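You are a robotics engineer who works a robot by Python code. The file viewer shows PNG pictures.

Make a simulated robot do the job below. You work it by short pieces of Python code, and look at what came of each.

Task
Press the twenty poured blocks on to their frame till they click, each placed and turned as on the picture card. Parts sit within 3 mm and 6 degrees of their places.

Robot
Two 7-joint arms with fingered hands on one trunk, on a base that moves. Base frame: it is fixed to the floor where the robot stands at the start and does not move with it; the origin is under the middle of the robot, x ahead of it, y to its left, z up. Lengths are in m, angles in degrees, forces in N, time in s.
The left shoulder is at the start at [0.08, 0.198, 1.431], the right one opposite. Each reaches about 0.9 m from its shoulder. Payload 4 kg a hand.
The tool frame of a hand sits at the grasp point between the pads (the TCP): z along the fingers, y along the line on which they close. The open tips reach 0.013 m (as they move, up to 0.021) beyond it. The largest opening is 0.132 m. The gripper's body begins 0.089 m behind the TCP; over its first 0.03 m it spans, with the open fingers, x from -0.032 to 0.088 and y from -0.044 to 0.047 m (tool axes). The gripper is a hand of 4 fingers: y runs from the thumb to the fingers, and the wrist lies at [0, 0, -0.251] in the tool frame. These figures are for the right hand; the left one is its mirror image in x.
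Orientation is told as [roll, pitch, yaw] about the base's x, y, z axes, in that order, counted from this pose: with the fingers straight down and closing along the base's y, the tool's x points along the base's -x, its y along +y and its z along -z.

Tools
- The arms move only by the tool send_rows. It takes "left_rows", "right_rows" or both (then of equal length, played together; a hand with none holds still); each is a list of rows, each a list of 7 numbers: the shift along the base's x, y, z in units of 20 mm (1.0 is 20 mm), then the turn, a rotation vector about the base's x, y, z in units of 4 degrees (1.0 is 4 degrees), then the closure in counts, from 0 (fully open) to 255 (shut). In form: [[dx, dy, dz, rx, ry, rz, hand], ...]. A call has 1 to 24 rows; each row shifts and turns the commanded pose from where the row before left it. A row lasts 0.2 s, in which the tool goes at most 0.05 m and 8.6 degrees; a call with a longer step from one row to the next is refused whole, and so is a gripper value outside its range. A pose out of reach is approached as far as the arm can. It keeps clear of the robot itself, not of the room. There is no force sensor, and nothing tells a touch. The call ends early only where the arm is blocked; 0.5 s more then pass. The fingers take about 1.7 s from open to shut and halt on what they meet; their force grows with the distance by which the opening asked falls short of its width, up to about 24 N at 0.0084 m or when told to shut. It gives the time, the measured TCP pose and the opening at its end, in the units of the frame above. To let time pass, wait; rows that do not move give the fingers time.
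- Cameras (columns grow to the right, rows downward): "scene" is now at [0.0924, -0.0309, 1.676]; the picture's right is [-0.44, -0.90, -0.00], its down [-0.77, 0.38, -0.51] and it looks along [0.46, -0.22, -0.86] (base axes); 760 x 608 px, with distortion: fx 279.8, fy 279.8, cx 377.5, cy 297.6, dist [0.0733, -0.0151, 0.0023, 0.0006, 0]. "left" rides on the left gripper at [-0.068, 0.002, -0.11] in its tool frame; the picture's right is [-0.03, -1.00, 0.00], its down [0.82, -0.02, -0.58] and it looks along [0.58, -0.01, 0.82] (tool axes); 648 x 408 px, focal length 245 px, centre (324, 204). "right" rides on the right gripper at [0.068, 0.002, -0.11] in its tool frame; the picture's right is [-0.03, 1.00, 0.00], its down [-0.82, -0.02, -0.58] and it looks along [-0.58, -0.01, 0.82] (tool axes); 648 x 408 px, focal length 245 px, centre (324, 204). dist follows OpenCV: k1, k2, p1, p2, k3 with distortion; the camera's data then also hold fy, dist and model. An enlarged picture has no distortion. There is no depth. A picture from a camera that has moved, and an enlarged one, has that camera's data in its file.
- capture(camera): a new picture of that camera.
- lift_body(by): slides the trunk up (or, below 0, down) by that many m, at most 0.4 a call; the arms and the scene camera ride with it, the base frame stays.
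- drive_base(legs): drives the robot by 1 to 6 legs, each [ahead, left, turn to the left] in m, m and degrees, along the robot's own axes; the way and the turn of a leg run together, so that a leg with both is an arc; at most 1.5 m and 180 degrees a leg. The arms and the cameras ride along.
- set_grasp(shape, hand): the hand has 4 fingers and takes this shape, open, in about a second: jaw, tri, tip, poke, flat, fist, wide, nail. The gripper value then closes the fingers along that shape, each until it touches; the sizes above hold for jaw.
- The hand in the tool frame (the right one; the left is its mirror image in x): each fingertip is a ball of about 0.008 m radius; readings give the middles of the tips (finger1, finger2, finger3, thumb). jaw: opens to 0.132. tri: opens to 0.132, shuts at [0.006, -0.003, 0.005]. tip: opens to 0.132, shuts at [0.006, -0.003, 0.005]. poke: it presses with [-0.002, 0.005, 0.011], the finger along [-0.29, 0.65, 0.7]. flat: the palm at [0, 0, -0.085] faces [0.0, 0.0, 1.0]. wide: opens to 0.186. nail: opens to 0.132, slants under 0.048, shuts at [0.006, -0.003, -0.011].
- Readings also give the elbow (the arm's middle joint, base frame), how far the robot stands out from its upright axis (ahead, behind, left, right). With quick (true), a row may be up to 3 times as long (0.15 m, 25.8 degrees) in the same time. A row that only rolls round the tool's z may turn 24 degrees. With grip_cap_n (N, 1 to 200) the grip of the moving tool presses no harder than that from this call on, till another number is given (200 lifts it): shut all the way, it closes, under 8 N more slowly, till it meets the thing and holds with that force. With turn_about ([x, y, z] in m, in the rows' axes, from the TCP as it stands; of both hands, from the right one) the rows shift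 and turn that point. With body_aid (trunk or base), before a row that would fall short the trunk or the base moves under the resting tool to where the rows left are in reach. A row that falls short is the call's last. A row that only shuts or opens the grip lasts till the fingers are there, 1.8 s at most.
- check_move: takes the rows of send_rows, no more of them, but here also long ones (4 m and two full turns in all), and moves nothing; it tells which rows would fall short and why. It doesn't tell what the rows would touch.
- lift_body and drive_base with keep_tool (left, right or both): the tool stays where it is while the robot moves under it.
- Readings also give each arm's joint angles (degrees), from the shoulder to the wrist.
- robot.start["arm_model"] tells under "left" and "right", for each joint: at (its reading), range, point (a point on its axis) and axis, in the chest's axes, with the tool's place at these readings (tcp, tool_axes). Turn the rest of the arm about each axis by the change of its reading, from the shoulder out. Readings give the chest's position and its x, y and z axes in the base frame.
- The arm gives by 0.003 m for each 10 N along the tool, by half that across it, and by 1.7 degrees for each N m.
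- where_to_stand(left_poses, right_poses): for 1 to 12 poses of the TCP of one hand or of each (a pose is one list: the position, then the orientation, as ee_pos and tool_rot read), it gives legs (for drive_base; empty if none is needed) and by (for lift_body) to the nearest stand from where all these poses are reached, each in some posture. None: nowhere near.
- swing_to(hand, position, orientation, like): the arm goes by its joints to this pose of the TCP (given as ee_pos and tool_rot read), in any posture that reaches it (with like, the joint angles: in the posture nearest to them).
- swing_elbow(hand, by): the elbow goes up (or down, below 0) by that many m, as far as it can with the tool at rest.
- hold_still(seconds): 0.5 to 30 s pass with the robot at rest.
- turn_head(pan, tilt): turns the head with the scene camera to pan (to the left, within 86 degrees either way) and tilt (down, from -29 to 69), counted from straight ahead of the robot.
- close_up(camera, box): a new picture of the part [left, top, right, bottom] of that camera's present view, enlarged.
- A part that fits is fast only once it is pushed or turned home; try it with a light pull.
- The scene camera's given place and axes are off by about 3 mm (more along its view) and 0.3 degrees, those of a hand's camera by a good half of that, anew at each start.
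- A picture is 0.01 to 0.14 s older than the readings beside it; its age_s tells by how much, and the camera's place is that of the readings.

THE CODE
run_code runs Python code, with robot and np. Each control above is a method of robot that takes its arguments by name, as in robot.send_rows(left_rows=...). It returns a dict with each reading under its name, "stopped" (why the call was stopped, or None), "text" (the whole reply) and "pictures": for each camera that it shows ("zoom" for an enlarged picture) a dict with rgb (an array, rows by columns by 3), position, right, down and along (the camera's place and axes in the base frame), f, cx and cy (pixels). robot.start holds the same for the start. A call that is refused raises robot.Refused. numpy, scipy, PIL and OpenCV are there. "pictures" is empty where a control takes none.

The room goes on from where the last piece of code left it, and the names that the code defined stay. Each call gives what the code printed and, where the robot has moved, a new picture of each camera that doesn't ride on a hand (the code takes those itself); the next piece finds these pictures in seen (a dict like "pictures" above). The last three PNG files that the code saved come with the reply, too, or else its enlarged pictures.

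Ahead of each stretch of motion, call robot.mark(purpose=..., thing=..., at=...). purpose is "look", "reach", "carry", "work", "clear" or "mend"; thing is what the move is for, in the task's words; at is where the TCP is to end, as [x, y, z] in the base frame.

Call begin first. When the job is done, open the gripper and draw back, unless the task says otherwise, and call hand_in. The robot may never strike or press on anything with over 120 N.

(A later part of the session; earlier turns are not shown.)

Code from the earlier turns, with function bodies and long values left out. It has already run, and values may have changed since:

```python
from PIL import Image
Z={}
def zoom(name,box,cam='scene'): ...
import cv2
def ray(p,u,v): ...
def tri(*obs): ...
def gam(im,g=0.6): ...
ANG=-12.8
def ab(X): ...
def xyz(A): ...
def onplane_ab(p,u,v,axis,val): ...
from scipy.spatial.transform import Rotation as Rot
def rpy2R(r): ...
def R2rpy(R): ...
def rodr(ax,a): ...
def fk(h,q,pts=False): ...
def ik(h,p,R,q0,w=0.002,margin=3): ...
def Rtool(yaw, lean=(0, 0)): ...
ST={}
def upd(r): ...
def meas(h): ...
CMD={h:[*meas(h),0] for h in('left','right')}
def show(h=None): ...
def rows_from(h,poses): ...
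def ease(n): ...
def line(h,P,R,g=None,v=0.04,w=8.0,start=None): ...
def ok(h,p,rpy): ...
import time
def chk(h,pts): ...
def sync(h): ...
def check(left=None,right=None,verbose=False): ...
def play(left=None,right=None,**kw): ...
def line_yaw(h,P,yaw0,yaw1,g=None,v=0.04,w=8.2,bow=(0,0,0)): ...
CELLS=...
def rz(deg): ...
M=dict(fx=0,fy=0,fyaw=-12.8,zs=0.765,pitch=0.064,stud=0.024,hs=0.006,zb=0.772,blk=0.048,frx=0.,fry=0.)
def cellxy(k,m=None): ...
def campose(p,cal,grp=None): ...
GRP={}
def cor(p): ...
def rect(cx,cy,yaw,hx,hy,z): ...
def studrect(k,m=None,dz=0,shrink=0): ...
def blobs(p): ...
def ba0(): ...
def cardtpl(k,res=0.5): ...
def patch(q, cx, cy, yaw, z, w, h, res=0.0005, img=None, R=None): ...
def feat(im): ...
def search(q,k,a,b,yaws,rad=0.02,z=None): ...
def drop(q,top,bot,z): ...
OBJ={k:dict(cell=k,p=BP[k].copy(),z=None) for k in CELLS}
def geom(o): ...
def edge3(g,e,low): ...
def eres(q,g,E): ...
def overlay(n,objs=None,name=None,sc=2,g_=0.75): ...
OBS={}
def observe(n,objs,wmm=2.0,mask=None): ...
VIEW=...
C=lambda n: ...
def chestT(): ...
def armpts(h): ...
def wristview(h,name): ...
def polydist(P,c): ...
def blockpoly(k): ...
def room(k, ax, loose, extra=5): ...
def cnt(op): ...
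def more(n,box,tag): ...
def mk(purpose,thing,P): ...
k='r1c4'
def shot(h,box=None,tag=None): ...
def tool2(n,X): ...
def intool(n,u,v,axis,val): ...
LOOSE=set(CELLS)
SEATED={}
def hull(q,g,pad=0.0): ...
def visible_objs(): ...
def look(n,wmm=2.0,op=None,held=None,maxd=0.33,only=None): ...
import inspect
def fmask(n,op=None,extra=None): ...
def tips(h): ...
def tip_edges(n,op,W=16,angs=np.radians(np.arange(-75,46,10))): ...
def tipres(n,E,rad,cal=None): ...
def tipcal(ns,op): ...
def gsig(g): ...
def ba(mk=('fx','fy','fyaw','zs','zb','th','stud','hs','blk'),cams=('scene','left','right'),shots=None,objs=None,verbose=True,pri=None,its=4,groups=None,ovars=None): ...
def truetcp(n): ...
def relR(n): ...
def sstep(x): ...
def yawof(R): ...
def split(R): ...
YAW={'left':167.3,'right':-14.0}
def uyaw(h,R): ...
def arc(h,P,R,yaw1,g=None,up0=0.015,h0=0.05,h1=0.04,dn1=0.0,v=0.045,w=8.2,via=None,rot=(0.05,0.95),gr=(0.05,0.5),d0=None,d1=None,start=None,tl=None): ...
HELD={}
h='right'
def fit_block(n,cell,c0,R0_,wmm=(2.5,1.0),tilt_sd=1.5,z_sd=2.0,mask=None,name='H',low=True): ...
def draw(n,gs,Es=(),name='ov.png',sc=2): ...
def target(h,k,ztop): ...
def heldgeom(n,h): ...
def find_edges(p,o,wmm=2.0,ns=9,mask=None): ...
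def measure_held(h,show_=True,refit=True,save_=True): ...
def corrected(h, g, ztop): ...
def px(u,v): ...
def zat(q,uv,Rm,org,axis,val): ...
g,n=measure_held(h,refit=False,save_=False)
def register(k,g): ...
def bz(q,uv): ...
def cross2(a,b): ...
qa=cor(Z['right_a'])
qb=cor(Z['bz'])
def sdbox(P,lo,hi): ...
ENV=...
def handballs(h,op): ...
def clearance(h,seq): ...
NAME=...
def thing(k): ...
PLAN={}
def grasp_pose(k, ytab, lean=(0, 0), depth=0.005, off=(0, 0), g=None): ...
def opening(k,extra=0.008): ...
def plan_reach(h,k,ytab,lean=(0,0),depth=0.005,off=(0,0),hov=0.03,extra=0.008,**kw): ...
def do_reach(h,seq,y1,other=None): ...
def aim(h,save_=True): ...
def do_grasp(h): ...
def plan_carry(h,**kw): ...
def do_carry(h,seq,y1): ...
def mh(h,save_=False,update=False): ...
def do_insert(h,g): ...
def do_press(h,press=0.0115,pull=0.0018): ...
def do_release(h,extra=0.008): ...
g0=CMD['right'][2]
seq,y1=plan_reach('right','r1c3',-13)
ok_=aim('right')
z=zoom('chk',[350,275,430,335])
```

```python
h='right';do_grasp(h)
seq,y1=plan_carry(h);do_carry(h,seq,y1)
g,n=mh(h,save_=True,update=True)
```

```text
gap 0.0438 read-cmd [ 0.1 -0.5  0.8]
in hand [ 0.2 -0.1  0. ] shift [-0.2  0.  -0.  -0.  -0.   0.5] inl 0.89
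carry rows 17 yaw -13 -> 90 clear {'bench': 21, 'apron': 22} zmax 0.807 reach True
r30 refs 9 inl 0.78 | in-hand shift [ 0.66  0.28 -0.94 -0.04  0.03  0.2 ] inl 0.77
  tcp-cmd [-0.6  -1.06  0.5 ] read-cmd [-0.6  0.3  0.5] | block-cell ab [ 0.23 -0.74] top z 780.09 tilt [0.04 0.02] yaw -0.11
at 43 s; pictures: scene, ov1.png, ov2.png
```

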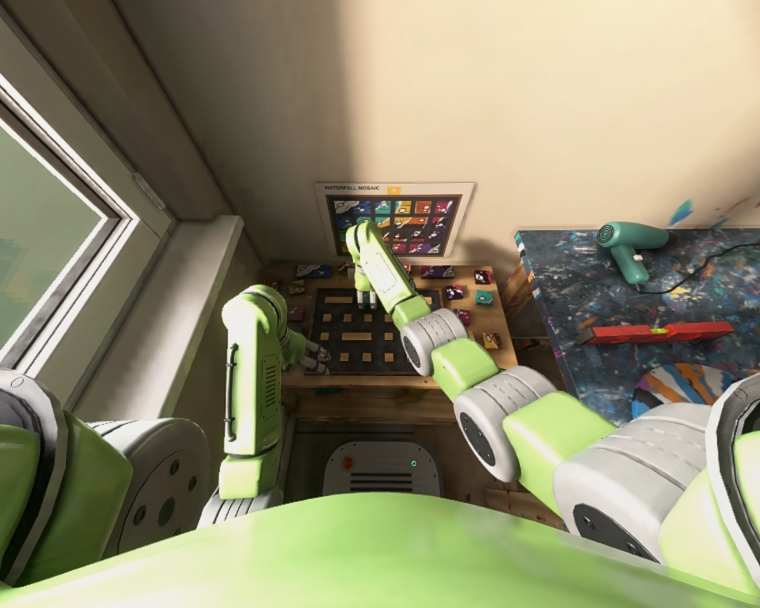

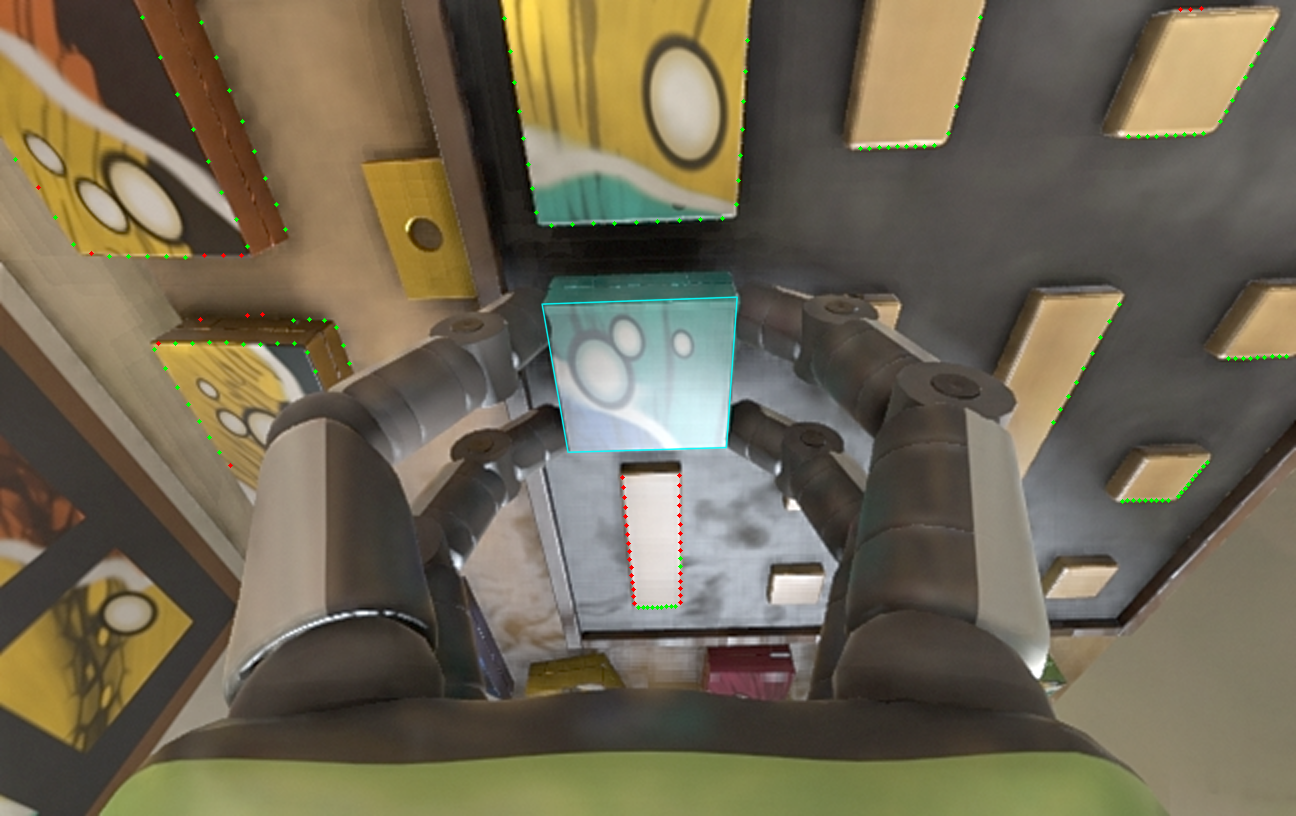

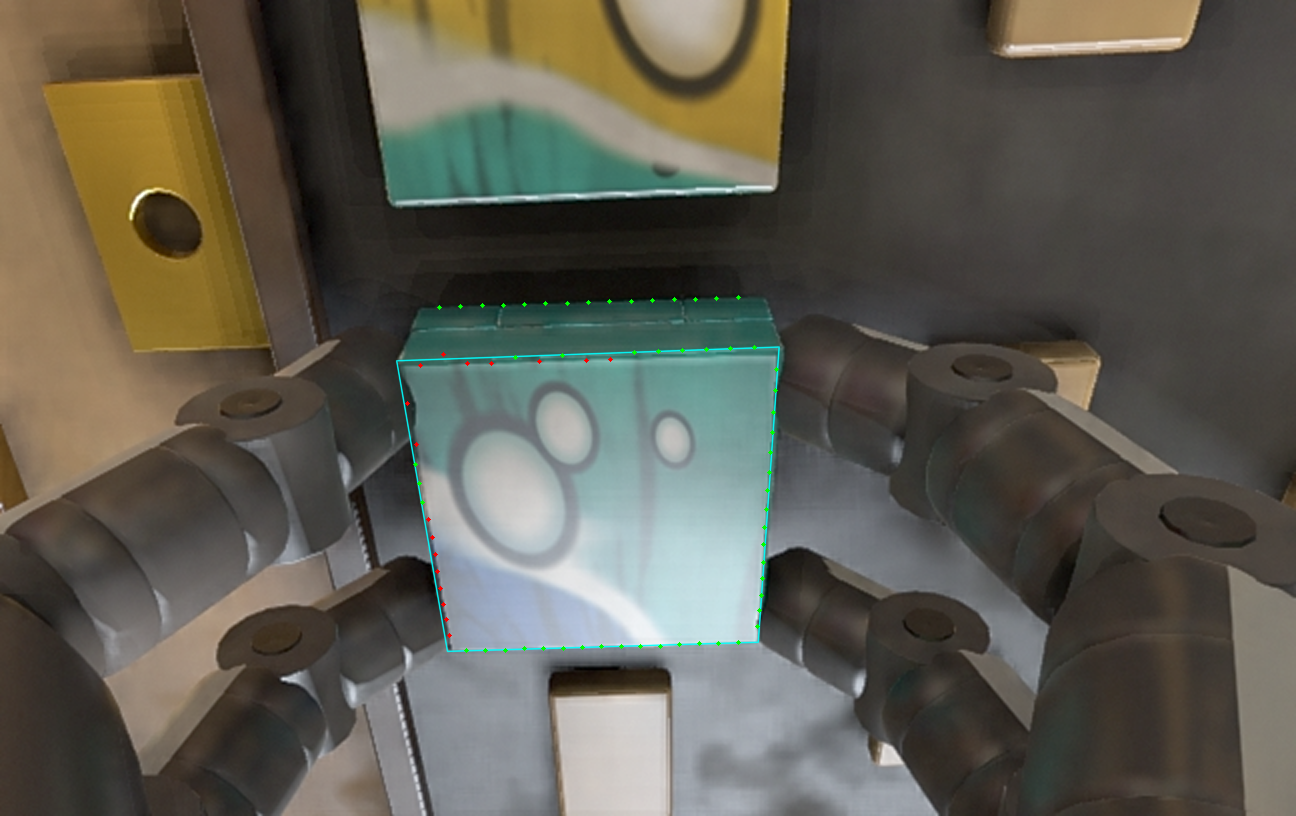

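```python
ZSD=[0.3];FREE={}
def measure_held(h,show_=True,refit=False,save_=True):
    H=HELD[h];k=H['k'];n=shot(h);box=[170,60,500,268] if CELLS[k][2]==1 else [110,40,540,310];n2=more(n,box,n+'z')
    for w in (2.8,1.2):
        gh=heldgeom(n,h);u=look(n,held=gh,wmm=w);look(n2,held=gh,wmm=w)
        ba(mk=(),cams=(),shots=[n,n2],objs=[],verbose=False,its=5)
    gh=heldgeom(n,h);g,E,r,x=fit_block(n2,k,gh[0],gh[1],tilt_sd=0.05,z_sd=ZSD[0]*0.3,wmm=(2.0,0.8))
    p,R=truetcp(n);e=Rot.from_matrix(g[1]).as_euler('xyz',degrees=True);d=(g[0]-cellxy(k))*1000
    rs=np.concatenate([eres(cor(Z[nn]),geom(o),E_) for (nn,o),E_ in OBS.items() if nn==n])
    H['dz']=(p-CMD[h][0])[2]*1000;H['q']=(np.mean(np.abs(rs)<1),np.mean(np.abs(r)<1.5),np.hypot(d[0],d[1]))
    print(n,'refs',len(u),'inl %.2f'%np.mean(np.abs(rs)<1),'grp',GRP[n][:3].round(1),'| in-hand shift',x[[0,1,2,5]].round(2),'inl %.2f'%np.mean(np.abs(r)<1.5))
    print('  tcp-cmd',((p-CMD[h][0])*1000).round(2),'read-cmd',((meas(h)[0]-CMD[h][0])*1000).round(1),'| block-cell ab',ab([d[0],d[1],0])[:2].round(2),'top z %.2f'%d[2],'tilt',e[:2].round(2),'yaw %.2f'%((e[2]-M['fyaw']+180)%360-180))
    if save_: draw(n,[g],[(E_,eres(cor(Z[n]),geom(o),E_)) for (nn,o),E_ in OBS.items() if nn==n],'ov1.png',sc=1);draw(n2,[g],[(E,r)],'ov2.png',sc=1)
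    return g,n
HELD[h]['t'][2]=0.0
def seat(h,g,**kw):
    H=HELD[h];k=H['k'];free=H['dz']
    assert H['q'][0]>0.5 and H['q'][1]>0.5 and H['q'][2]<3.0,'measure doubtful'
    ez=do_insert(h,g)
    if ez>free+3.5: print('did not go on');mh(h,True);return False
    do_press(h,**kw);g,n=mh(h,save_=True)
    lag=free-H['dz'];held=lag>0.9 and g[0][2]<M['zseat']+0.0009
    print(k,'pull stretch %.2f mm'%lag,'HOLDS' if held else 'NOT SURE')
    if held: register(k,g)
    return held
g,n=mh(h,update=True)
print(seat(h,g))
```

```text
r31 refs 9 inl 0.78 grp [ 0.1 -1.1  0.5] | in-hand shift [ 0.12 -0.49 -0.09 -0.19] inl 0.89
  tcp-cmd [-0.59 -1.05  0.48] read-cmd [-0.6  0.3  0.5] | block-cell ab [ 0.46 -1.19] top z 780.96 tilt [0.05 0.  ] yaw -0.30
inserted: read-cmd [-1.  -0.9  1.6]
r32 refs 9 inl 0.72 grp [ 0.1 -0.7  0.3] | in-hand shift [-0.44  0.3  -0.08  0.15] inl 0.85
  tcp-cmd [-0.22 -1.51  2.08] read-cmd [ 0.4 -0.3  2.7] | block-cell ab [-0.03 -0.18] top z 772.82 tilt [ 0.09 -0.08] yaw -0.17
r1c3 pull stretch -1.59 mm NOT SURE
False
at 46 s; pictures: scene, ov1.png, ov2.png
```

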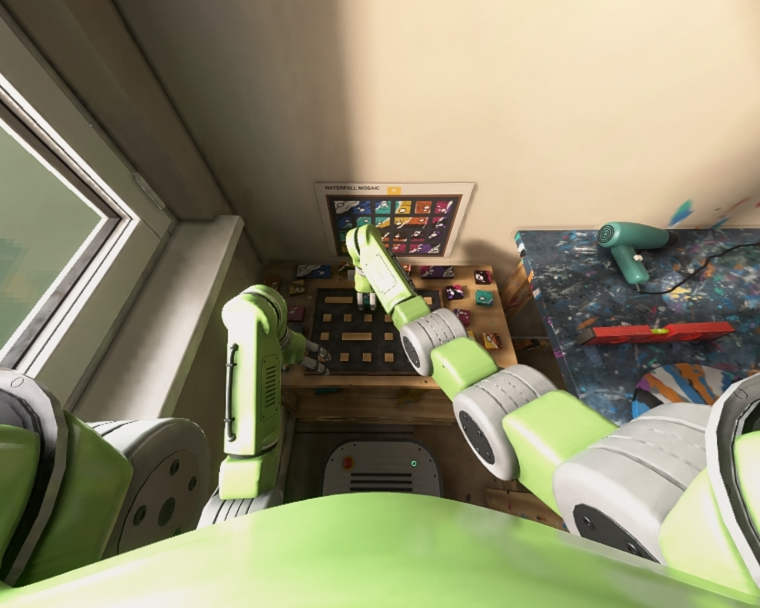

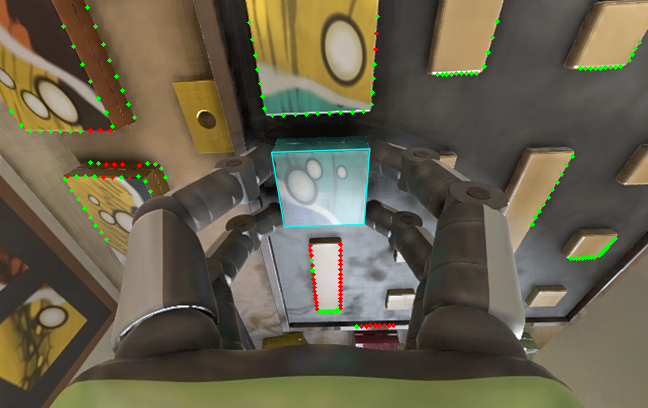

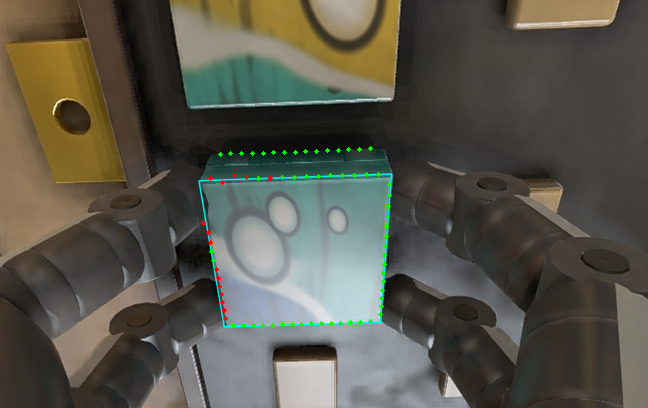

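```python
def seat(h,g,press=0.0108,pull=0.0013,tmp=None):
    H=HELD[h];k=H['k']
    assert H['q'][0]>0.5 and H['q'][1]>0.5 and H['q'][2]<3.0,'measure doubtful'
    P,Rt=corrected(h,g,M['zseat']+0.0002);mk('work',thing(k),P);p0=CMD[h][0];gg=CMD[h][2]
    play(**{h:[(np.r_[P[:2],p0[2]+(P[2]-p0[2])*s],Rt,gg) for s in (0.08,0.35,0.7,1.0)]})
    g,n=mh(h);gap=g[0][2]-M['zseat'];free=H['dz']
    if gap>0.0035: print('did not go on');mh(h,True);return False
    ztcp=truetcp(n)[0][2]-max(gap,0)          # true tool height with the block on the board
    P=CMD[h][0]-[0,0,max(gap,0)]                # command that just touches
    mk('work',thing(k),P)
    play(**{h:[(P-[0,0,press*s],Rt,gg) for s in (0.4,0.8,1,1)]})
    g2,n=mh(h);sink=ztcp-truetcp(n)[0][2];F=(H['dz']-free)/0.3;slip=max(sink-F*0.000045,0)
    print('press %.0f N, hand sank %.2f mm, slip %.2f'%(F,sink*1000,slip*1000))
    play(**{h:[(P+[0,0,dz-slip],Rt,gg) for dz in (-press*0.45,-0.0005,pull)]})
    g,n=mh(h,save_=True);lag=free-H['dz'];rise=(truetcp(n)[0][2]-(ztcp-slip))*1000
    held=lag>0.6 and rise<0.7
    print(k,'pull stretch %.2f mm, hand rose %.2f'%(lag,rise),'HOLDS' if held else 'NOT SURE')
    if held: register(k,g)
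    return held
def liftclear(h,g):
    P,Rt=corrected(h,g,0.7800);mk('work',thing(HELD[h]['k']),P);play(**{h:line(h,P,Rt,v=0.006)});return mh(h)
g,n=mh(h);g,n=liftclear(h,g);print(seat(h,g))
```

```text
r33 refs 9 inl 0.72 grp [ 0.1 -0.7  0.3] | in-hand shift [-0.44  0.3  -0.08  0.15] inl 0.86
  tcp-cmd [-0.22 -1.51  2.08] read-cmd [ 0.4 -0.3  2.7] | block-cell ab [-0.03 -0.18] top z 772.82 tilt [ 0.09 -0.08] yaw -0.17
r34 refs 9 inl 0.81 grp [ 0.5 -0.3 -0.8] | in-hand shift [-0.67  0.31 -0.07 -0.24] inl 0.85
  tcp-cmd [-0.35 -1.19  1.14] read-cmd [0.2 0.6 2. ] | block-cell ab [-0.43  0.25] top z 779.07 tilt [-0.02  0.03] yaw -0.05
r35 refs 9 inl 0.74 grp [-0.4 -1.6  0. ] | in-hand shift [-0.51  0.41 -0.1   0.08] inl 0.87
  tcp-cmd [-0.49 -1.28  1.47] read-cmd [-1.1 -0.2  0.9] | block-cell ab [0.01 0.01] top z 770.00 tilt [ 0.04 -0.  ] yaw 0.31
r36 refs 9 inl 0.78 grp [-0.1 -0.4  0.5] | in-hand shift [-1.2   1.85 -0.12  0.42] inl 0.85
  tcp-cmd [ 0.7  -1.43 10.38] read-cmd [ 0.5  1.2 10.8] | block-cell ab [0.22 1.39] top z 767.59 tilt [ 0.16 -0.22] yaw 0.56
press 30 N, hand sank 1.90 mm, slip 0.56
r37 refs 9 inl 0.76 grp [-0.1 -0.7 -0.7] | in-hand shift [-0.92  0.65 -0.02  0.53] inl 0.78
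  tcp-cmd [ 0.33 -1.49  0.06] read-cmd [1.  0.1 0.1] | block-cell ab [0.41 0.13] top z 768.91 tilt [0.02 0.06] yaw 0.75
r1c3 pull stretch 1.41 mm, hand rose -0.11 HOLDS
True
at 50 s; pictures: scene, ov1.png, ov2.png
```

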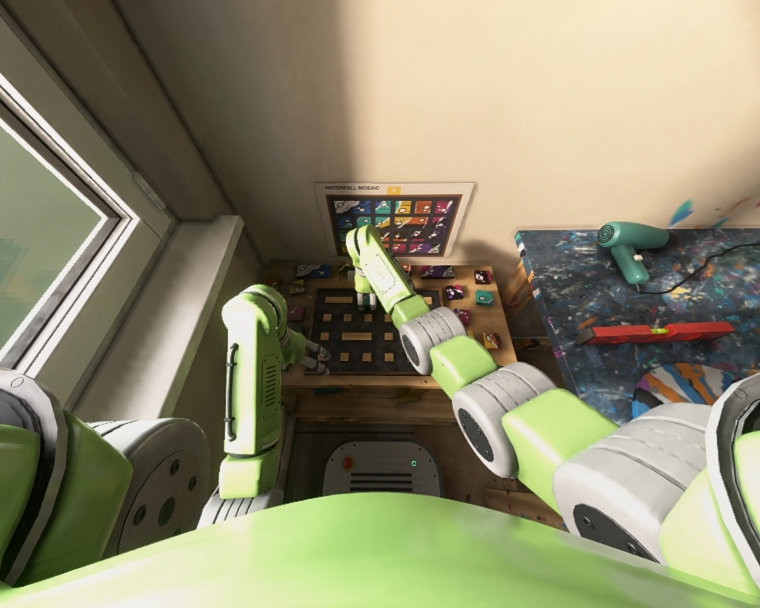

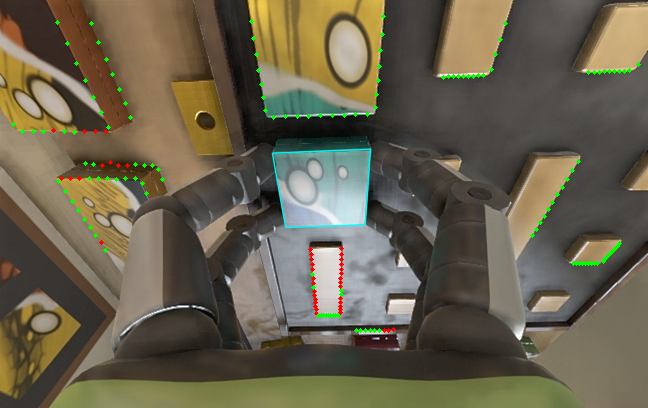

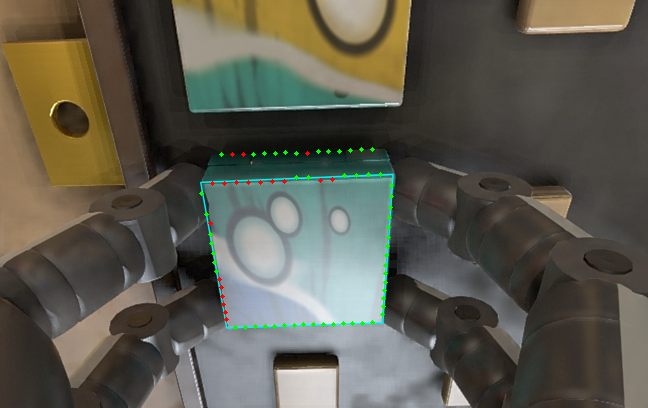

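```python
P,Rt,gg=CMD[h];mk('work',thing('r1c3'),P+[0,0,0.002])
SEATED.pop('r1c3')
for dz in (0.0010,0.0021):
    play(right=[(P+[0,0,dz],Rt,gg)]);g,n=mh(h)
    if g[0][2]>0.7703: break
```

```text
r38 refs 9 inl 0.73 grp [1.  0.2 0.2] | in-hand shift [-0.49  0.4  -0.07  0.34] inl 0.75
  tcp-cmd [-0.17 -1.47 -0.56] read-cmd [ 0.6  0.1 -0.5] | block-cell ab [ 0.39 -0.1 ] top z 769.25 tilt [ 0.01 -0.01] yaw 0.55
r39 refs 9 inl 0.68 grp [ 1.8 -1.1  0.4] | in-hand shift [-0.67  0.55 -0.03  0.22] inl 0.71
  tcp-cmd [ 0.23 -1.35  1.81] read-cmd [-0.1 -0.4  1.5] | block-cell ab [0.55 0.21] top z 772.76 tilt [-0.   -0.06] yaw 0.41
at 52 s; pictures: scene, 238_zoom.png, 242_zoom.png
```

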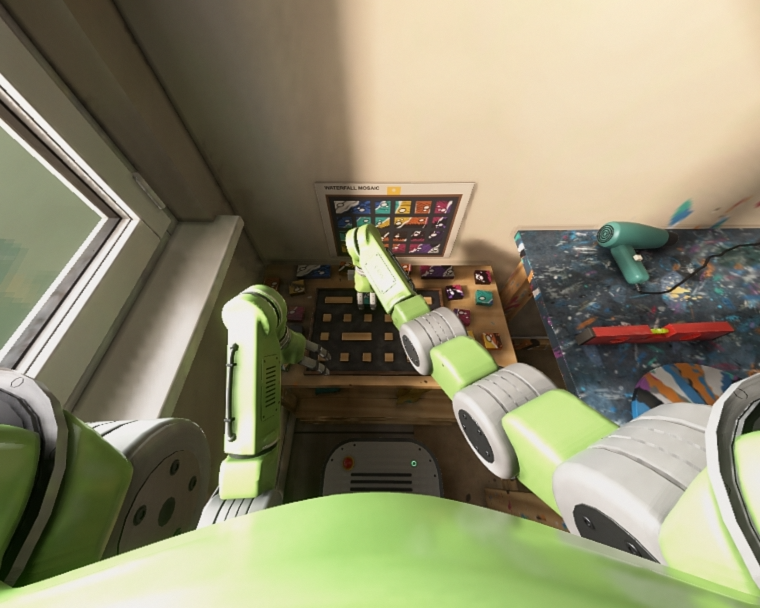

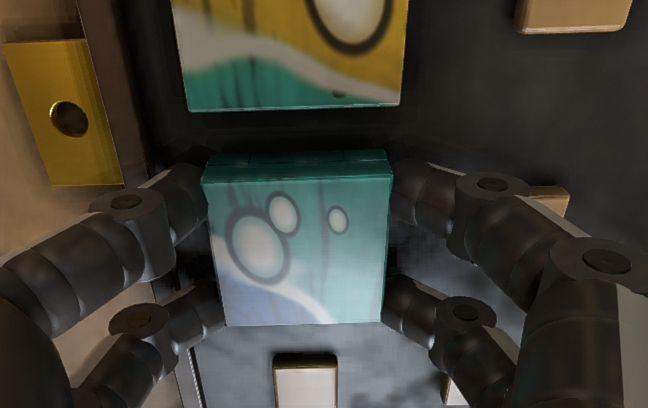

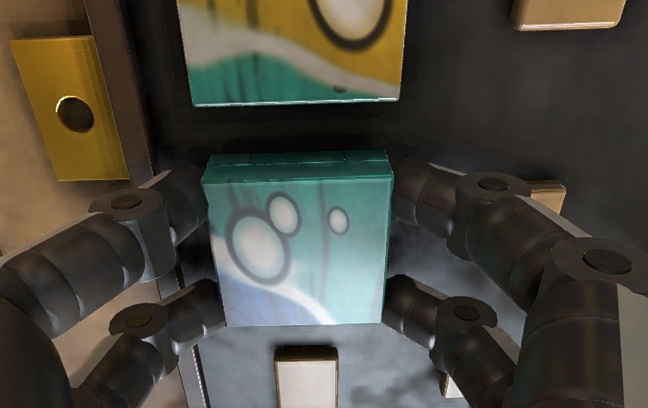

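```python
def seat(h,g,press=0.0082,pull=0.0011):
    H=HELD[h];k=H['k']
    assert H['q'][0]>0.5 and H['q'][1]>0.5 and H['q'][2]<3.0,'measure doubtful'
    P,Rt=corrected(h,g,M['zseat']+0.0001);mk('work',thing(k),P);p0=CMD[h][0];gg=CMD[h][2]
    play(**{h:[(np.r_[P[:2],p0[2]+(P[2]-p0[2])*s],Rt,gg) for s in (0.08,0.35,0.7,1.0)]})
    g,n=mh(h);gap=g[0][2]-M['zseat'];free=H['dz']
    if gap>0.003: print('did not go on');mh(h,True);return False
    ztcp=truetcp(n)[0][2]-gap;P=CMD[h][0]-[0,0,gap]
    mk('work',thing(k),P)
    play(**{h:[(P+[0,0,dz],Rt,gg) for dz in (-press*0.5,-press,-press,-press,-press*0.45,-0.0005,pull)]})
    g,n=mh(h,save_=True);lag=free-H['dz'];rise=(truetcp(n)[0][2]-ztcp)*1000
    held=lag>0.6 and rise<0.7;H['last']=(g,lag,rise)
    print(k,'pull stretch %.2f mm, hand rose %.2f'%(lag,rise),'HOLDS' if held else 'NOT SURE')
    if held: register(k,g)
    return held
g,n=liftclear(h,g);print(seat(h,g))
```

```text
r40 refs 9 inl 0.79 grp [0.3 0.6 0.4] | in-hand shift [-0.64  0.52 -0.01  0.29] inl 0.77
  tcp-cmd [-0.65 -1.24  0.34] read-cmd [-1.   0.8  0.8] | block-cell ab [-0.84 -0.12] top z 778.54 tilt [-0.05  0.02] yaw -0.03
r41 refs 9 inl 0.76 grp [-0.1 -0.7 -0.5] | in-hand shift [-0.66  0.58 -0.03  0.38] inl 0.78
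  tcp-cmd [-0.35 -1.66  0.95] read-cmd [-0.4 -0.6  1. ] | block-cell ab [ 0.36 -0.28] top z 770.19 tilt [-0.   0.1] yaw 0.09
r42 refs 9 inl 0.74 grp [ 1.  -0.9  0.8] | in-hand shift [-0.97  0.71 -0.01  0.23] inl 0.75
  tcp-cmd [ 0.04 -1.44 -0.8 ] read-cmd [-1.3 -0.5 -1. ] | block-cell ab [0.35 0.08] top z 768.87 tilt [-0.04  0.09] yaw -0.02
r1c3 pull stretch 1.75 mm, hand rose -0.65 HOLDS
True
at 55 s; pictures: scene, ov1.png, ov2.png
```

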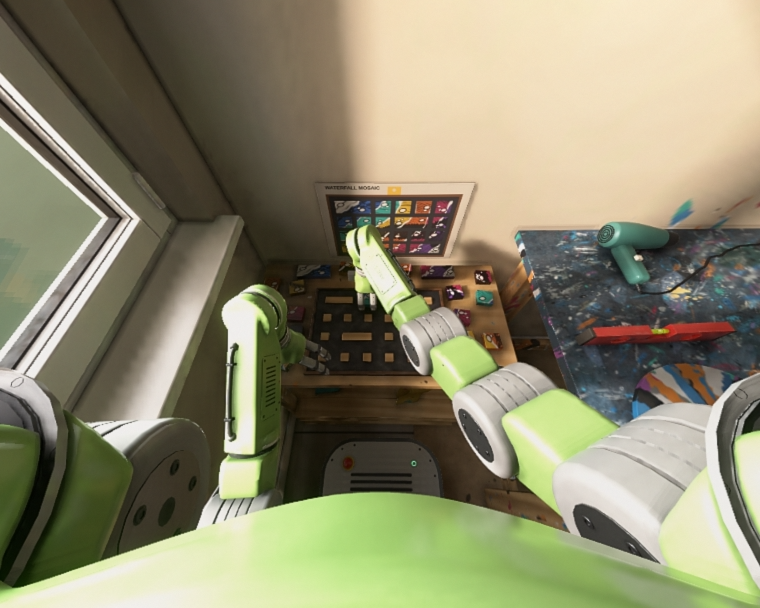

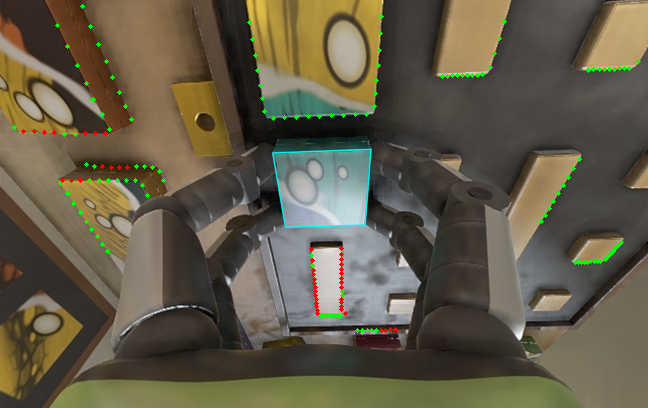

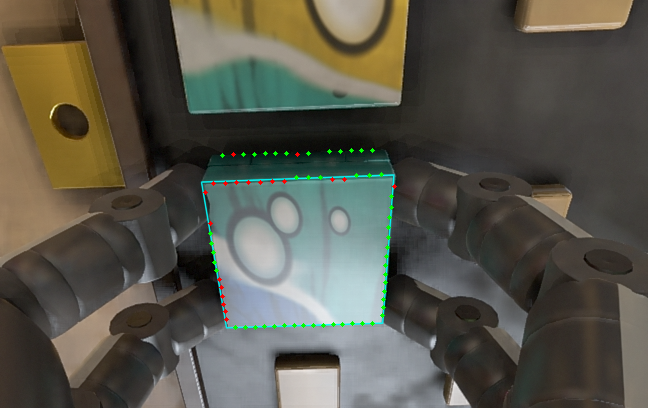

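```python
def seat(h,g,press=0.0085,pull=0.0011):
    H=HELD[h];k=H['k']
    assert H['q'][0]>0.5 and H['q'][1]>0.5 and H['q'][2]<3.5,'measure doubtful'
    P,Rt=corrected(h,g,M['zseat']+0.0001);mk('work',thing(k),P);p0=CMD[h][0];gg=CMD[h][2]
    play(**{h:[(np.r_[P[:2],p0[2]+(P[2]-p0[2])*s],Rt,gg) for s in (0.08,0.35,0.7,1.0)]})
    g,n=mh(h);gap=g[0][2]-M['zseat'];free=H['dz']
    if gap>0.003: print('did not go on');mh(h,True);return False
    ztcp=truetcp(n)[0][2]-gap;P=CMD[h][0]-[0,0,gap];H['seat']=(P,ztcp,free)
    mk('work',thing(k),P)
    play(**{h:[(P+[0,0,dz],Rt,gg) for dz in (-press*0.5,-press,-press,-press,-press*0.45,-0.0005,pull)]})
    g,n=mh(h,save_=True);lag=free-H['dz'];rise=(truetcp(n)[0][2]-ztcp)*1000
    held=lag>0.8 and rise<0.35;H['last']=(g,lag,rise)
    print(k,'pull stretch %.2f mm, hand rose %.2f'%(lag,rise),'HOLDS' if held else 'NOT SURE')
    if held: register(k,g)
    return held
def safe(h,seq,lim=6):
    c=clearance(h,seq);assert all(v>=lim for v in c.values()),c
def fetch(h,k,ytab,carry={},**kw):
    seq,y1=plan_reach(h,k,ytab,**kw);safe(h,seq);do_reach(h,seq,y1)
    assert aim(h),'aim doubtful'
    do_grasp(h);seq,y1=plan_carry(h,**carry);safe(h,seq);do_carry(h,seq,y1)
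    g,n=mh(h,update=True);return g
h='right';do_release(h,extra=0.006)
g=fetch(h,'r1c6',81,extra=0.006);print(seat(h,g))
```

```text
r1c6 rows 10 clear {} zmax 0.809 reach True
r43 r1c6 refs 12 grp [ 1.3 -0.4  1.6] block shift [ 0.04  0.79 -1.12 -0.06] inl 0.88 of 75 tcp-cmd [-0.2 -1.3  0.8] yaw err -0.18
gap 0.0433 read-cmd [0.3 2.3 0.1]
in hand [ 0.1  0.1 -0.8] shift [-0.2 -0.1  0.8  0.1 -0.  -0.1] inl 0.89
carry rows 24 yaw 81 -> -90 clear {} zmax 0.806 reach True
r45 refs 10 inl 0.93 grp [1.5 1.6 0.5] | in-hand shift [-0.05  0.12  0.1   0.44] inl 0.66
  tcp-cmd [0.81 0.95 0.54] read-cmd [-0.4 -0.1 -0.1] | block-cell ab [0.5  1.22] top z 781.16 tilt [-0.21 -0.19] yaw 0.28
r46 refs 9 inl 0.89 grp [1.3 1.1 0.4] | in-hand shift [-0.26  0.02  0.12 -0.5 ] inl 0.75
  tcp-cmd [0.39 0.03 1.19] read-cmd [ 0.1 -0.1  1.2] | block-cell ab [-0.47 -1.02] top z 770.37 tilt [-0.34 -0.13] yaw -0.70
r47 refs 9 inl 0.87 grp [1.  1.3 0.1] | in-hand shift [ 0.06  0.35  0.04 -0.46] inl 0.68
  tcp-cmd [ 0.39 -0.54 -0.62] read-cmd [-0.6 -1.3  0.1] | block-cell ab [-0.11 -1.19] top z 768.72 tilt [-0.18 -0.09] yaw -0.62
r1c6 pull stretch 1.81 mm, hand rose -0.71 HOLDS
True
at 70 s; pictures: scene, ov0.png, ov1.png, ov2.png
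```

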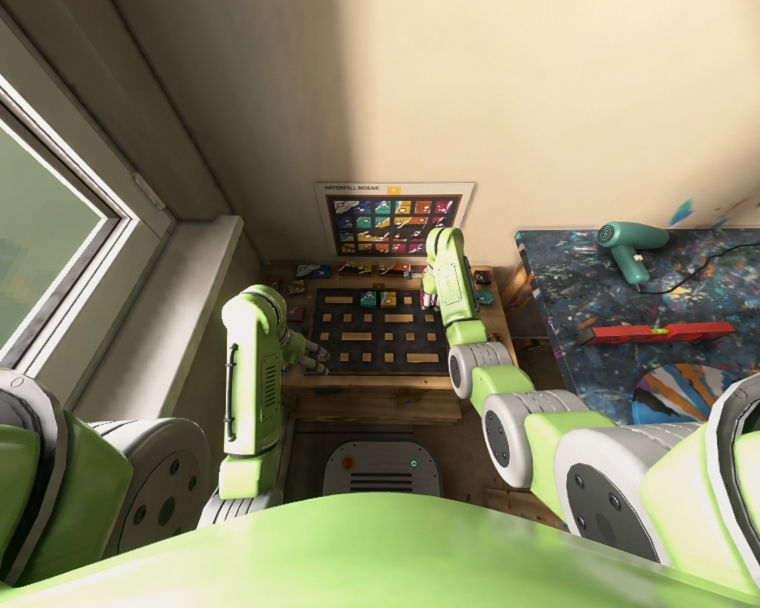

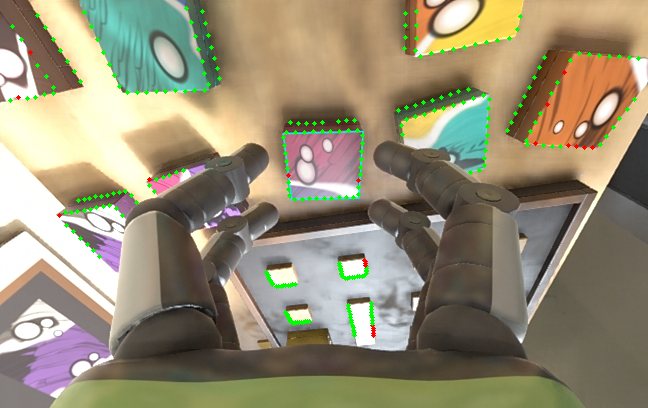

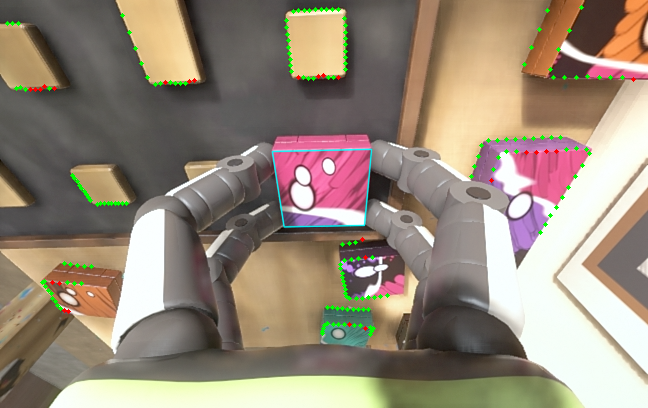

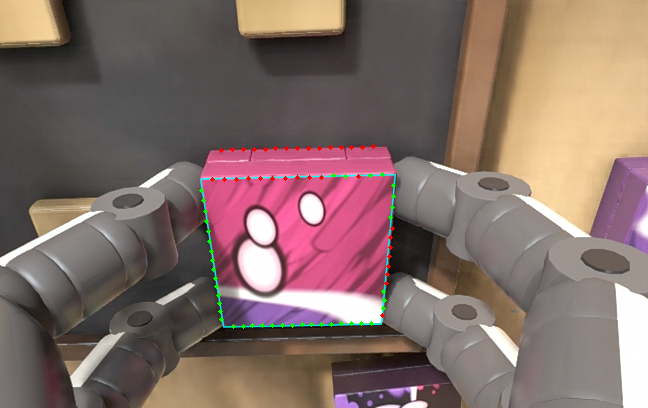

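```python
KEY=set(VIEW)|{'r11','r12','r13','r16','r16z','r28','r28z','r31','r43','r43z','r45'}
t0=time.time();ba(shots=KEY,its=5);print(time.time()-t0)
for k_ in SEATED: o=OBJ['P:'+k_]['p'];print(k_,ab(np.r_[o[:2],0]-cellxy(k_))[:2]*1000,o[2]-M['fyaw'])
print('seat-zb',M['zseat']-M['zb'])
src_=inspect.getsource(aim) if False else None
def aim(h,save_=True):
    pl=PLAN[h];k=pl['k'];op=opening(k,pl['extra']);n=shot(h);n2=more(n,[170,30,500,238] if CELLS[k][2]==1 else [110,10,540,280],n+'z')
    for w in (2.8,1.2):
        u=look(n,op=op,wmm=w);look(n2,op=op,wmm=w);ba(mk=(),cams=(),shots=[n,n2],objs=[],verbose=False,its=5)
    g0=geom(k);g,E,r,x=fit_block(n2,k,g0[0],g0[1],tilt_sd=0.02,z_sd=0.03,wmm=(2.0,0.8),mask=fmask(n2,op))
    p,R=truetcp(n);P,Rg,y=grasp_pose(k,pl['ytab'],pl['lean'],pl['depth'],pl['off'],g)
    ey=(split(R)[1]-split(CMD[h][1])[1]+180)%360-180
    pl['P']=P-(p-CMD[h][0]);pl['R']=rz(-ey)@Rg;pl['g']=g;pl['Ptrue']=P;pl['Rtrue']=Rg;KEY.add(n)
    print(n,k,'refs',len(u),'grp',GRP[n][:3].round(1),'block shift',x[[0,1,2,5]].round(2),'inl %.2f of %d'%(np.mean(np.abs(r)<1.5),len(r)),'tcp-cmd',((p-CMD[h][0])*1000).round(1),'yaw err %.2f'%ey)
    if save_: draw(n,[g],[(E_,eres(cor(Z[n]),geom(o),E_)) for (nn,o),E_ in OBS.items() if nn==n],'ov0.png',sc=1)
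    return np.mean(np.abs(r)<1.5)>0.55 and np.abs(x[:2]).max()<2.0
def do_grasp(h):
    pl=PLAN[h];k=pl['k'];mk('reach',thing(k),pl['P']);p0=CMD[h][0];P=pl['P'];g0=CMD[h][2]
    seq=[(np.r_[p0[:2]+(P-p0)[:2]*min(1,s*2.2),p0[2]+(P-p0)[2]*s],pl['R'],g0) for s in (0.33,0.66,0.9,1.0)]
    w=0.048 if CELLS[k][2]==1 else 0.112
    seq.append((P,pl['R'],cnt(w-0.0088)));play(**{h:seq})
    gap=ST[h+'_finger_gap'];print('gap',gap,'read-cmd',((meas(h)[0]-CMD[h][0])*1000).round(1))
    assert w-0.008<gap<w+0.001,'grip looks wrong'
    g=pl['g'];HELD[h]=dict(k=k,t=(g[0]-pl['Ptrue'])@pl['Rtrue'],R=pl['Rtrue'].T@g[1])
    # the block still lies on the table: its height is known, the hand's is read from the picture
    n=shot(h);n2=more(n,[170,60,500,268] if CELLS[k][2]==1 else [110,40,540,310],n+'z');LOOSE.discard(k)
    for w_ in (2.8,1.2):
        u=look(n,held=g,wmm=w_);ba(mk=(),cams=(),shots=[n],objs=[],verbose=False,its=5) if u else None
    g2,E,r,x=fit_block(n2,k,g[0],g[1],tilt_sd=0.05,z_sd=0.05 if len(u)>=3 else 0.5,wmm=(2.5,0.8));p,R=truetcp(n)
    HELD[h]['t']=(g2[0]-p)@R;HELD[h]['R']=R.T@rz(x[5])@g[1];print(n,'refs',len(u),'in hand',(HELD[h]['t']*1000).round(1),'moved by',x[[0,1,2,5]].round(1),'inl %.2f'%np.mean(np.abs(r)<1.5))
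    pl['Epic']=(n2,g2,E,r)
```

```text
n 6248 median |r| 0.17 inl 0.93
{'fx': '0.59727(0.00035)', 'fy': '-0.21530(0.00033)', 'fyaw': '-12.76484(0.06884)', 'zs': '0.75868(0.00044)', 'zb': '0.75715(0.00045)', 'th': '0.01740(0.00007)', 'stud': '0.02359(0.00006)', 'hs': '0.00659(0.00017)', 'blk': '0.04752(0.00004)'}
scene [-1.53  4.09  6.14 -0.05 -0.48  0.11] [0.97 0.97 0.79 0.08 0.09 0.09]
left [-1.54 -0.86  0.79  0.08  0.09  0.23] [0.37 0.38 0.58 0.11 0.1  0.1 ]
right [ 0.62 -1.69 -3.4  -0.21  0.02  0.16] [0.25 0.28 0.41 0.05 0.06 0.07]
frame ab [ 0.6301 -0.0776  0.    ]
2.9264936447143555
r1c4 [-0.0338 -0.0142] -0.008847897419316908
r1c3 [0.7142 0.3329] 0.016629692069132673
r1c6 [ 0.3788 -0.9378] -0.5889677821223316
seat-zb 0.012349169663001924
at 70 s; pictures: none, as the robot has not moved
```

```python
M['zseat']=M['zs']+0.0105
do_release(h,extra=0.008)
g=fetch(h,'r2c6',-83);print(seat(h,g))
```

```text
r2c6 rows 6 clear {} zmax 0.808 reach True
r48 r2c6 refs 7 grp [ 0.1  0.7 -0.5] block shift [ 0.06 -0.08 -0.01  0.23] inl 1.00 of 75 tcp-cmd [-0.2 -0.2  0.1] yaw err -0.26
gap 0.0441 read-cmd [-0.7  0.3  1.8]
r49 refs 6 in hand [-0.1 -0.1  0.7] moved by [-0.5 -1.   0.  -0.7] inl 0.90
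carry rows 14 yaw -83 -> 0 clear {} zmax 0.807 reach True
r50 refs 12 inl 0.87 grp [0.9 0.7 0.8] | in-hand shift [-0.05 -0.27  0.1   0.34] inl 0.81
  tcp-cmd [-0.8   0.74  0.22] read-cmd [ 0.3  1.  -0.4] | block-cell ab [-0.94  0.28] top z 780.49 tilt [-0.03  0.23] yaw -0.11
r51 refs 11 inl 0.85 grp [-0.3  1.5  0.3] | in-hand shift [-0.17 -0.01  0.09 -0.36] inl 0.82
  tcp-cmd [-0.99 -0.2   0.95] read-cmd [-0.2 -0.7  0.9] | block-cell ab [-0.14 -1.02] top z 770.11 tilt [-0.04  0.18] yaw -0.52
r52 refs 10 inl 0.84 grp [-0.4  0.2  0.4] | in-hand shift [-0.18  0.01  0.12 -0.33] inl 0.81
  tcp-cmd [-0.45  0.15 -0.28] read-cmd [ 1.4  1.7 -1.6] | block-cell ab [ 0.3  -0.53] top z 769.06 tilt [-0.08  0.3 ] yaw -0.48
r2c6 pull stretch 1.24 mm, hand rose -0.14 HOLDS
True
at 81 s; pictures: scene, ov0.png, ov1.png, ov2.png
```

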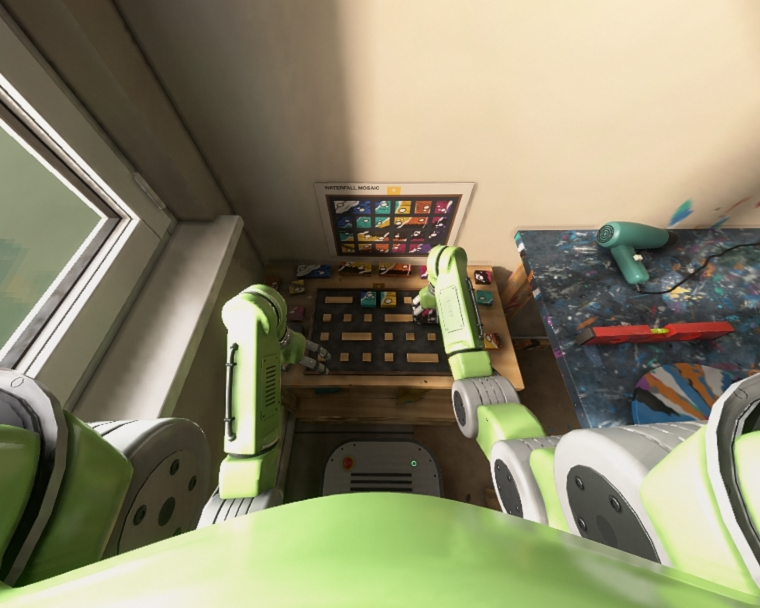

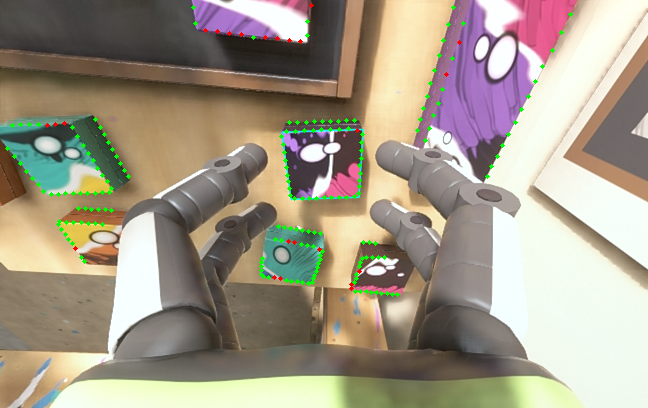

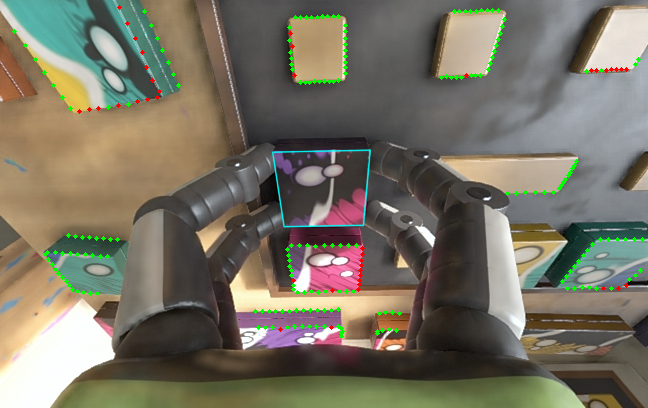

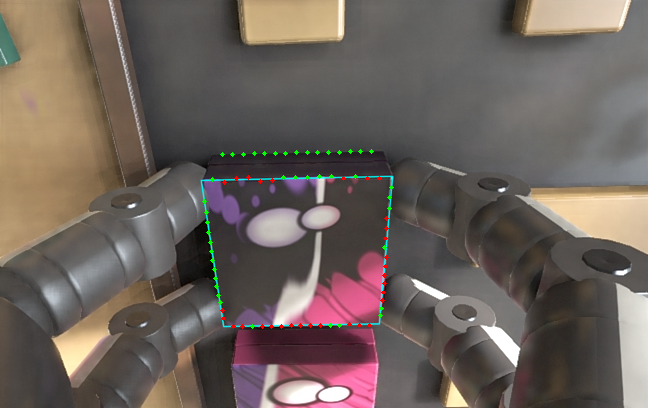

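```python
GAIN=0.8
def corrected(h,g,ztop,gain=1.0):
    k=HELD[h]['k'];dy=Rot.from_matrix(rz(M['fyaw'])@g[1].T).as_euler('xyz',degrees=True)[2];dR=rz(dy*gain)
    c=cellxy(k)+[0,0,ztop];c[:2]=g[0][:2]+(c[:2]-g[0][:2])*gain;return c+dR@(CMD[h][0]-g[0]),dR@CMD[h][1]
def seat(h,g,press=0.0085,pull=0.0011):
    H=HELD[h];k=H['k']
    assert H['q'][0]>0.5 and H['q'][1]>0.5 and H['q'][2]<3.5,'measure doubtful'
    P,Rt=corrected(h,g,M['zseat']+0.0001,GAIN);mk('work',thing(k),P);p0=CMD[h][0];gg=CMD[h][2]
    play(**{h:[(np.r_[P[:2],p0[2]+(P[2]-p0[2])*s],Rt,gg) for s in (0.08,0.35,0.7,1.0)]})
    g,n=mh(h);KEY.add(n);gap=g[0][2]-M['zseat'];free=H['dz']
    if gap>0.003: print('did not go on');mh(h,True);return False
    ztcp=truetcp(n)[0][2]-gap;P,Rt=corrected(h,g,M['zseat'],0.6);H['seat']=(P,ztcp,free)
    mk('work',thing(k),P)
    play(**{h:[(P+[0,0,dz],Rt,gg) for dz in (-press*0.5,-press,-press,-press,-press*0.45,-0.0005,pull)]})
    g,n=mh(h,save_=True);lag=free-H['dz'];rise=(truetcp(n)[0][2]-ztcp)*1000
    held=lag>0.8 and rise<0.35;H['last']=(g,lag,rise)
    print(k,'pull stretch %.2f mm, hand rose %.2f'%(lag,rise),'HOLDS' if held else 'NOT SURE')
    if held: register(k,g)
    return held
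do_release('right',extra=0.006)
sr,yr=plan_reach('right','r4c2',0,extra=0.006);safe('right',sr)
sl,yl=plan_reach('left','r2c3',258,up0=0,h0=0.0,h1=0.03);safe('left',sl)
do_reach('left',sl,yl,dict(right=sr));YAW['right']=yr
h='left';show();print(aim(h))
```

```text
r4c2 rows 8 clear {'bench': 29} zmax 0.809 reach True
r2c3 rows 12 clear {} zmax 0.866 reach True
left ab [0.5266 0.1951 0.7885] rot [-0.3, -0.3, -115.1] err mm [ 1.6 -1.3  1.3] deg [-0.14  0.4  -0.05] gap 0.0557 q [15.5, -19.2, 28.1, 100.5, 124.7, 141.5, 96.8]
right ab [ 0.5916 -0.4142  0.7885] rot [0.0, 0.4, -12.8] err mm [ 0.9 -0.5  1.3] deg [ 0.09  0.39 -0.14] gap 0.0539 q [20.4, -5.6, 27.0, 85.8, 128.2, 137.5, 17.9]
t 85.6 stopped None chest [0.1326, -0.1148, 1.2932]
l53 r2c3 refs 5 grp [ 0.2 -0.8 -0.4] block shift [ 0.01 -0.02  0.    0.15] inl 0.89 of 75 tcp-cmd [ 1.6 -2.8  2. ] yaw err -0.10
True
at 86 s; pictures: scene, ov0.png
```

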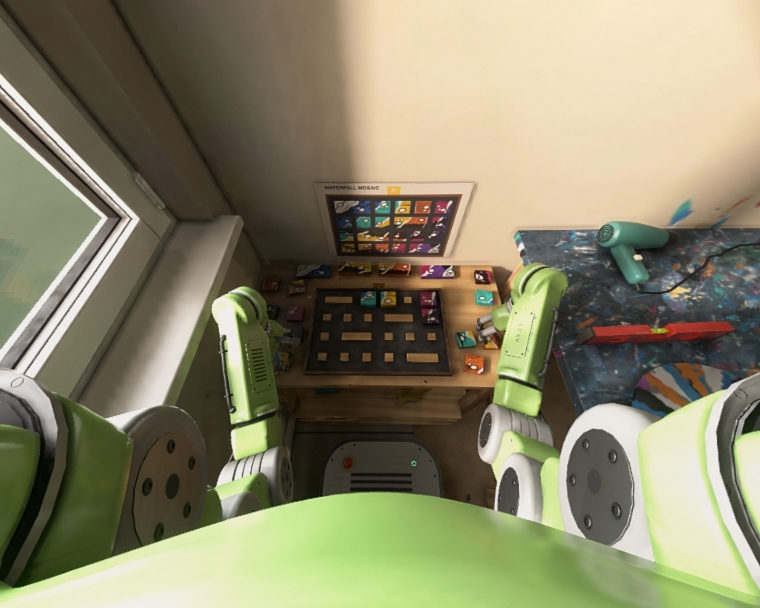

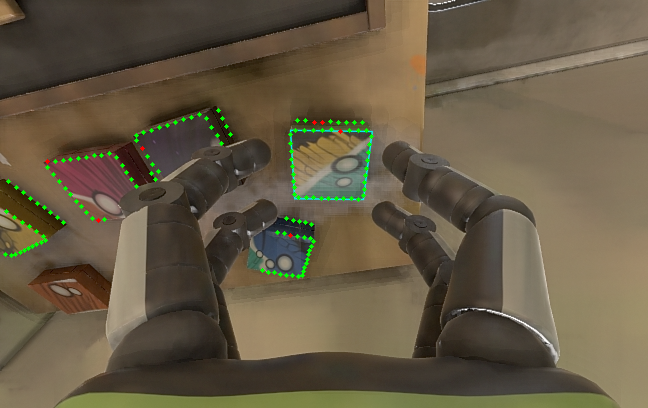

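```python
d=np.array([1.5,-2.0,1.2])*1e-3;CMD['left'][0]=CMD['left'][0]+d;PLAN['left']['P']=PLAN['left']['P']+d
do_grasp(h);seq,y1=plan_carry(h);safe(h,seq);do_carry(h,seq,y1);g,n=mh(h,update=True,save_=True)
ba(shots=KEY|{n},its=4)
M['zseat']=M['zs']+0.0105
g,n=mh(h,update=True,save_=True)
```

```text
gap 0.0434 read-cmd [-1.9  0.6 -1. ]
l54 refs 3 in hand [ 0.3  0.7 -0.3] moved by [-1.2  0.6  0.   0.5] inl 0.63
carry rows 14 yaw 258 -> 180 clear {} zmax 0.806 reach True
l55 refs 12 inl 0.89 grp [ 0.3  0.3 -0.1] | in-hand shift [0.14 0.55 0.13 0.05] inl 0.83
  tcp-cmd [-1.98  3.01  0.34] read-cmd [-1.1  3.2  0.6] | block-cell ab [-2.58  3.06] top z 780.65 tilt [ 0.1  -0.17] yaw 0.16
n 6904 median |r| 0.18 inl 0.93
{'fx': '0.59719(0.00030)', 'fy': '-0.21532(0.00028)', 'fyaw': '-12.76686(0.05877)', 'zs': '0.75853(0.00025)', 'zb': '0.75708(0.00026)', 'th': '0.01740(0.00006)', 'stud': '0.02366(0.00006)', 'hs': '0.00643(0.00016)', 'blk': '0.04752(0.00004)'}
scene [-1.46  4.04  6.12 -0.07 -0.48  0.12] [0.94 0.93 0.72 0.08 0.08 0.09]
left [-1.6  -0.96  0.84  0.15  0.07  0.28] [0.32 0.34 0.44 0.08 0.07 0.07]
right [ 0.62 -1.82 -3.36 -0.21  0.01  0.17] [0.24 0.25 0.31 0.04 0.05 0.06]
frame ab [ 0.63   -0.0777  0.    ]
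l56 refs 12 inl 0.92 grp [ 0.3  0.1 -0.2] | in-hand shift [-0.35 -0.12  0.16 -0.03] inl 0.99
  tcp-cmd [-1.89  2.94  0.32] read-cmd [-1.1  3.2  0.6] | block-cell ab [-2.71  2.86] top z 780.79 tilt [ 0.13 -0.2 ] yaw 0.16
at 91 s; pictures: scene, ov1.png, ov2.png
```

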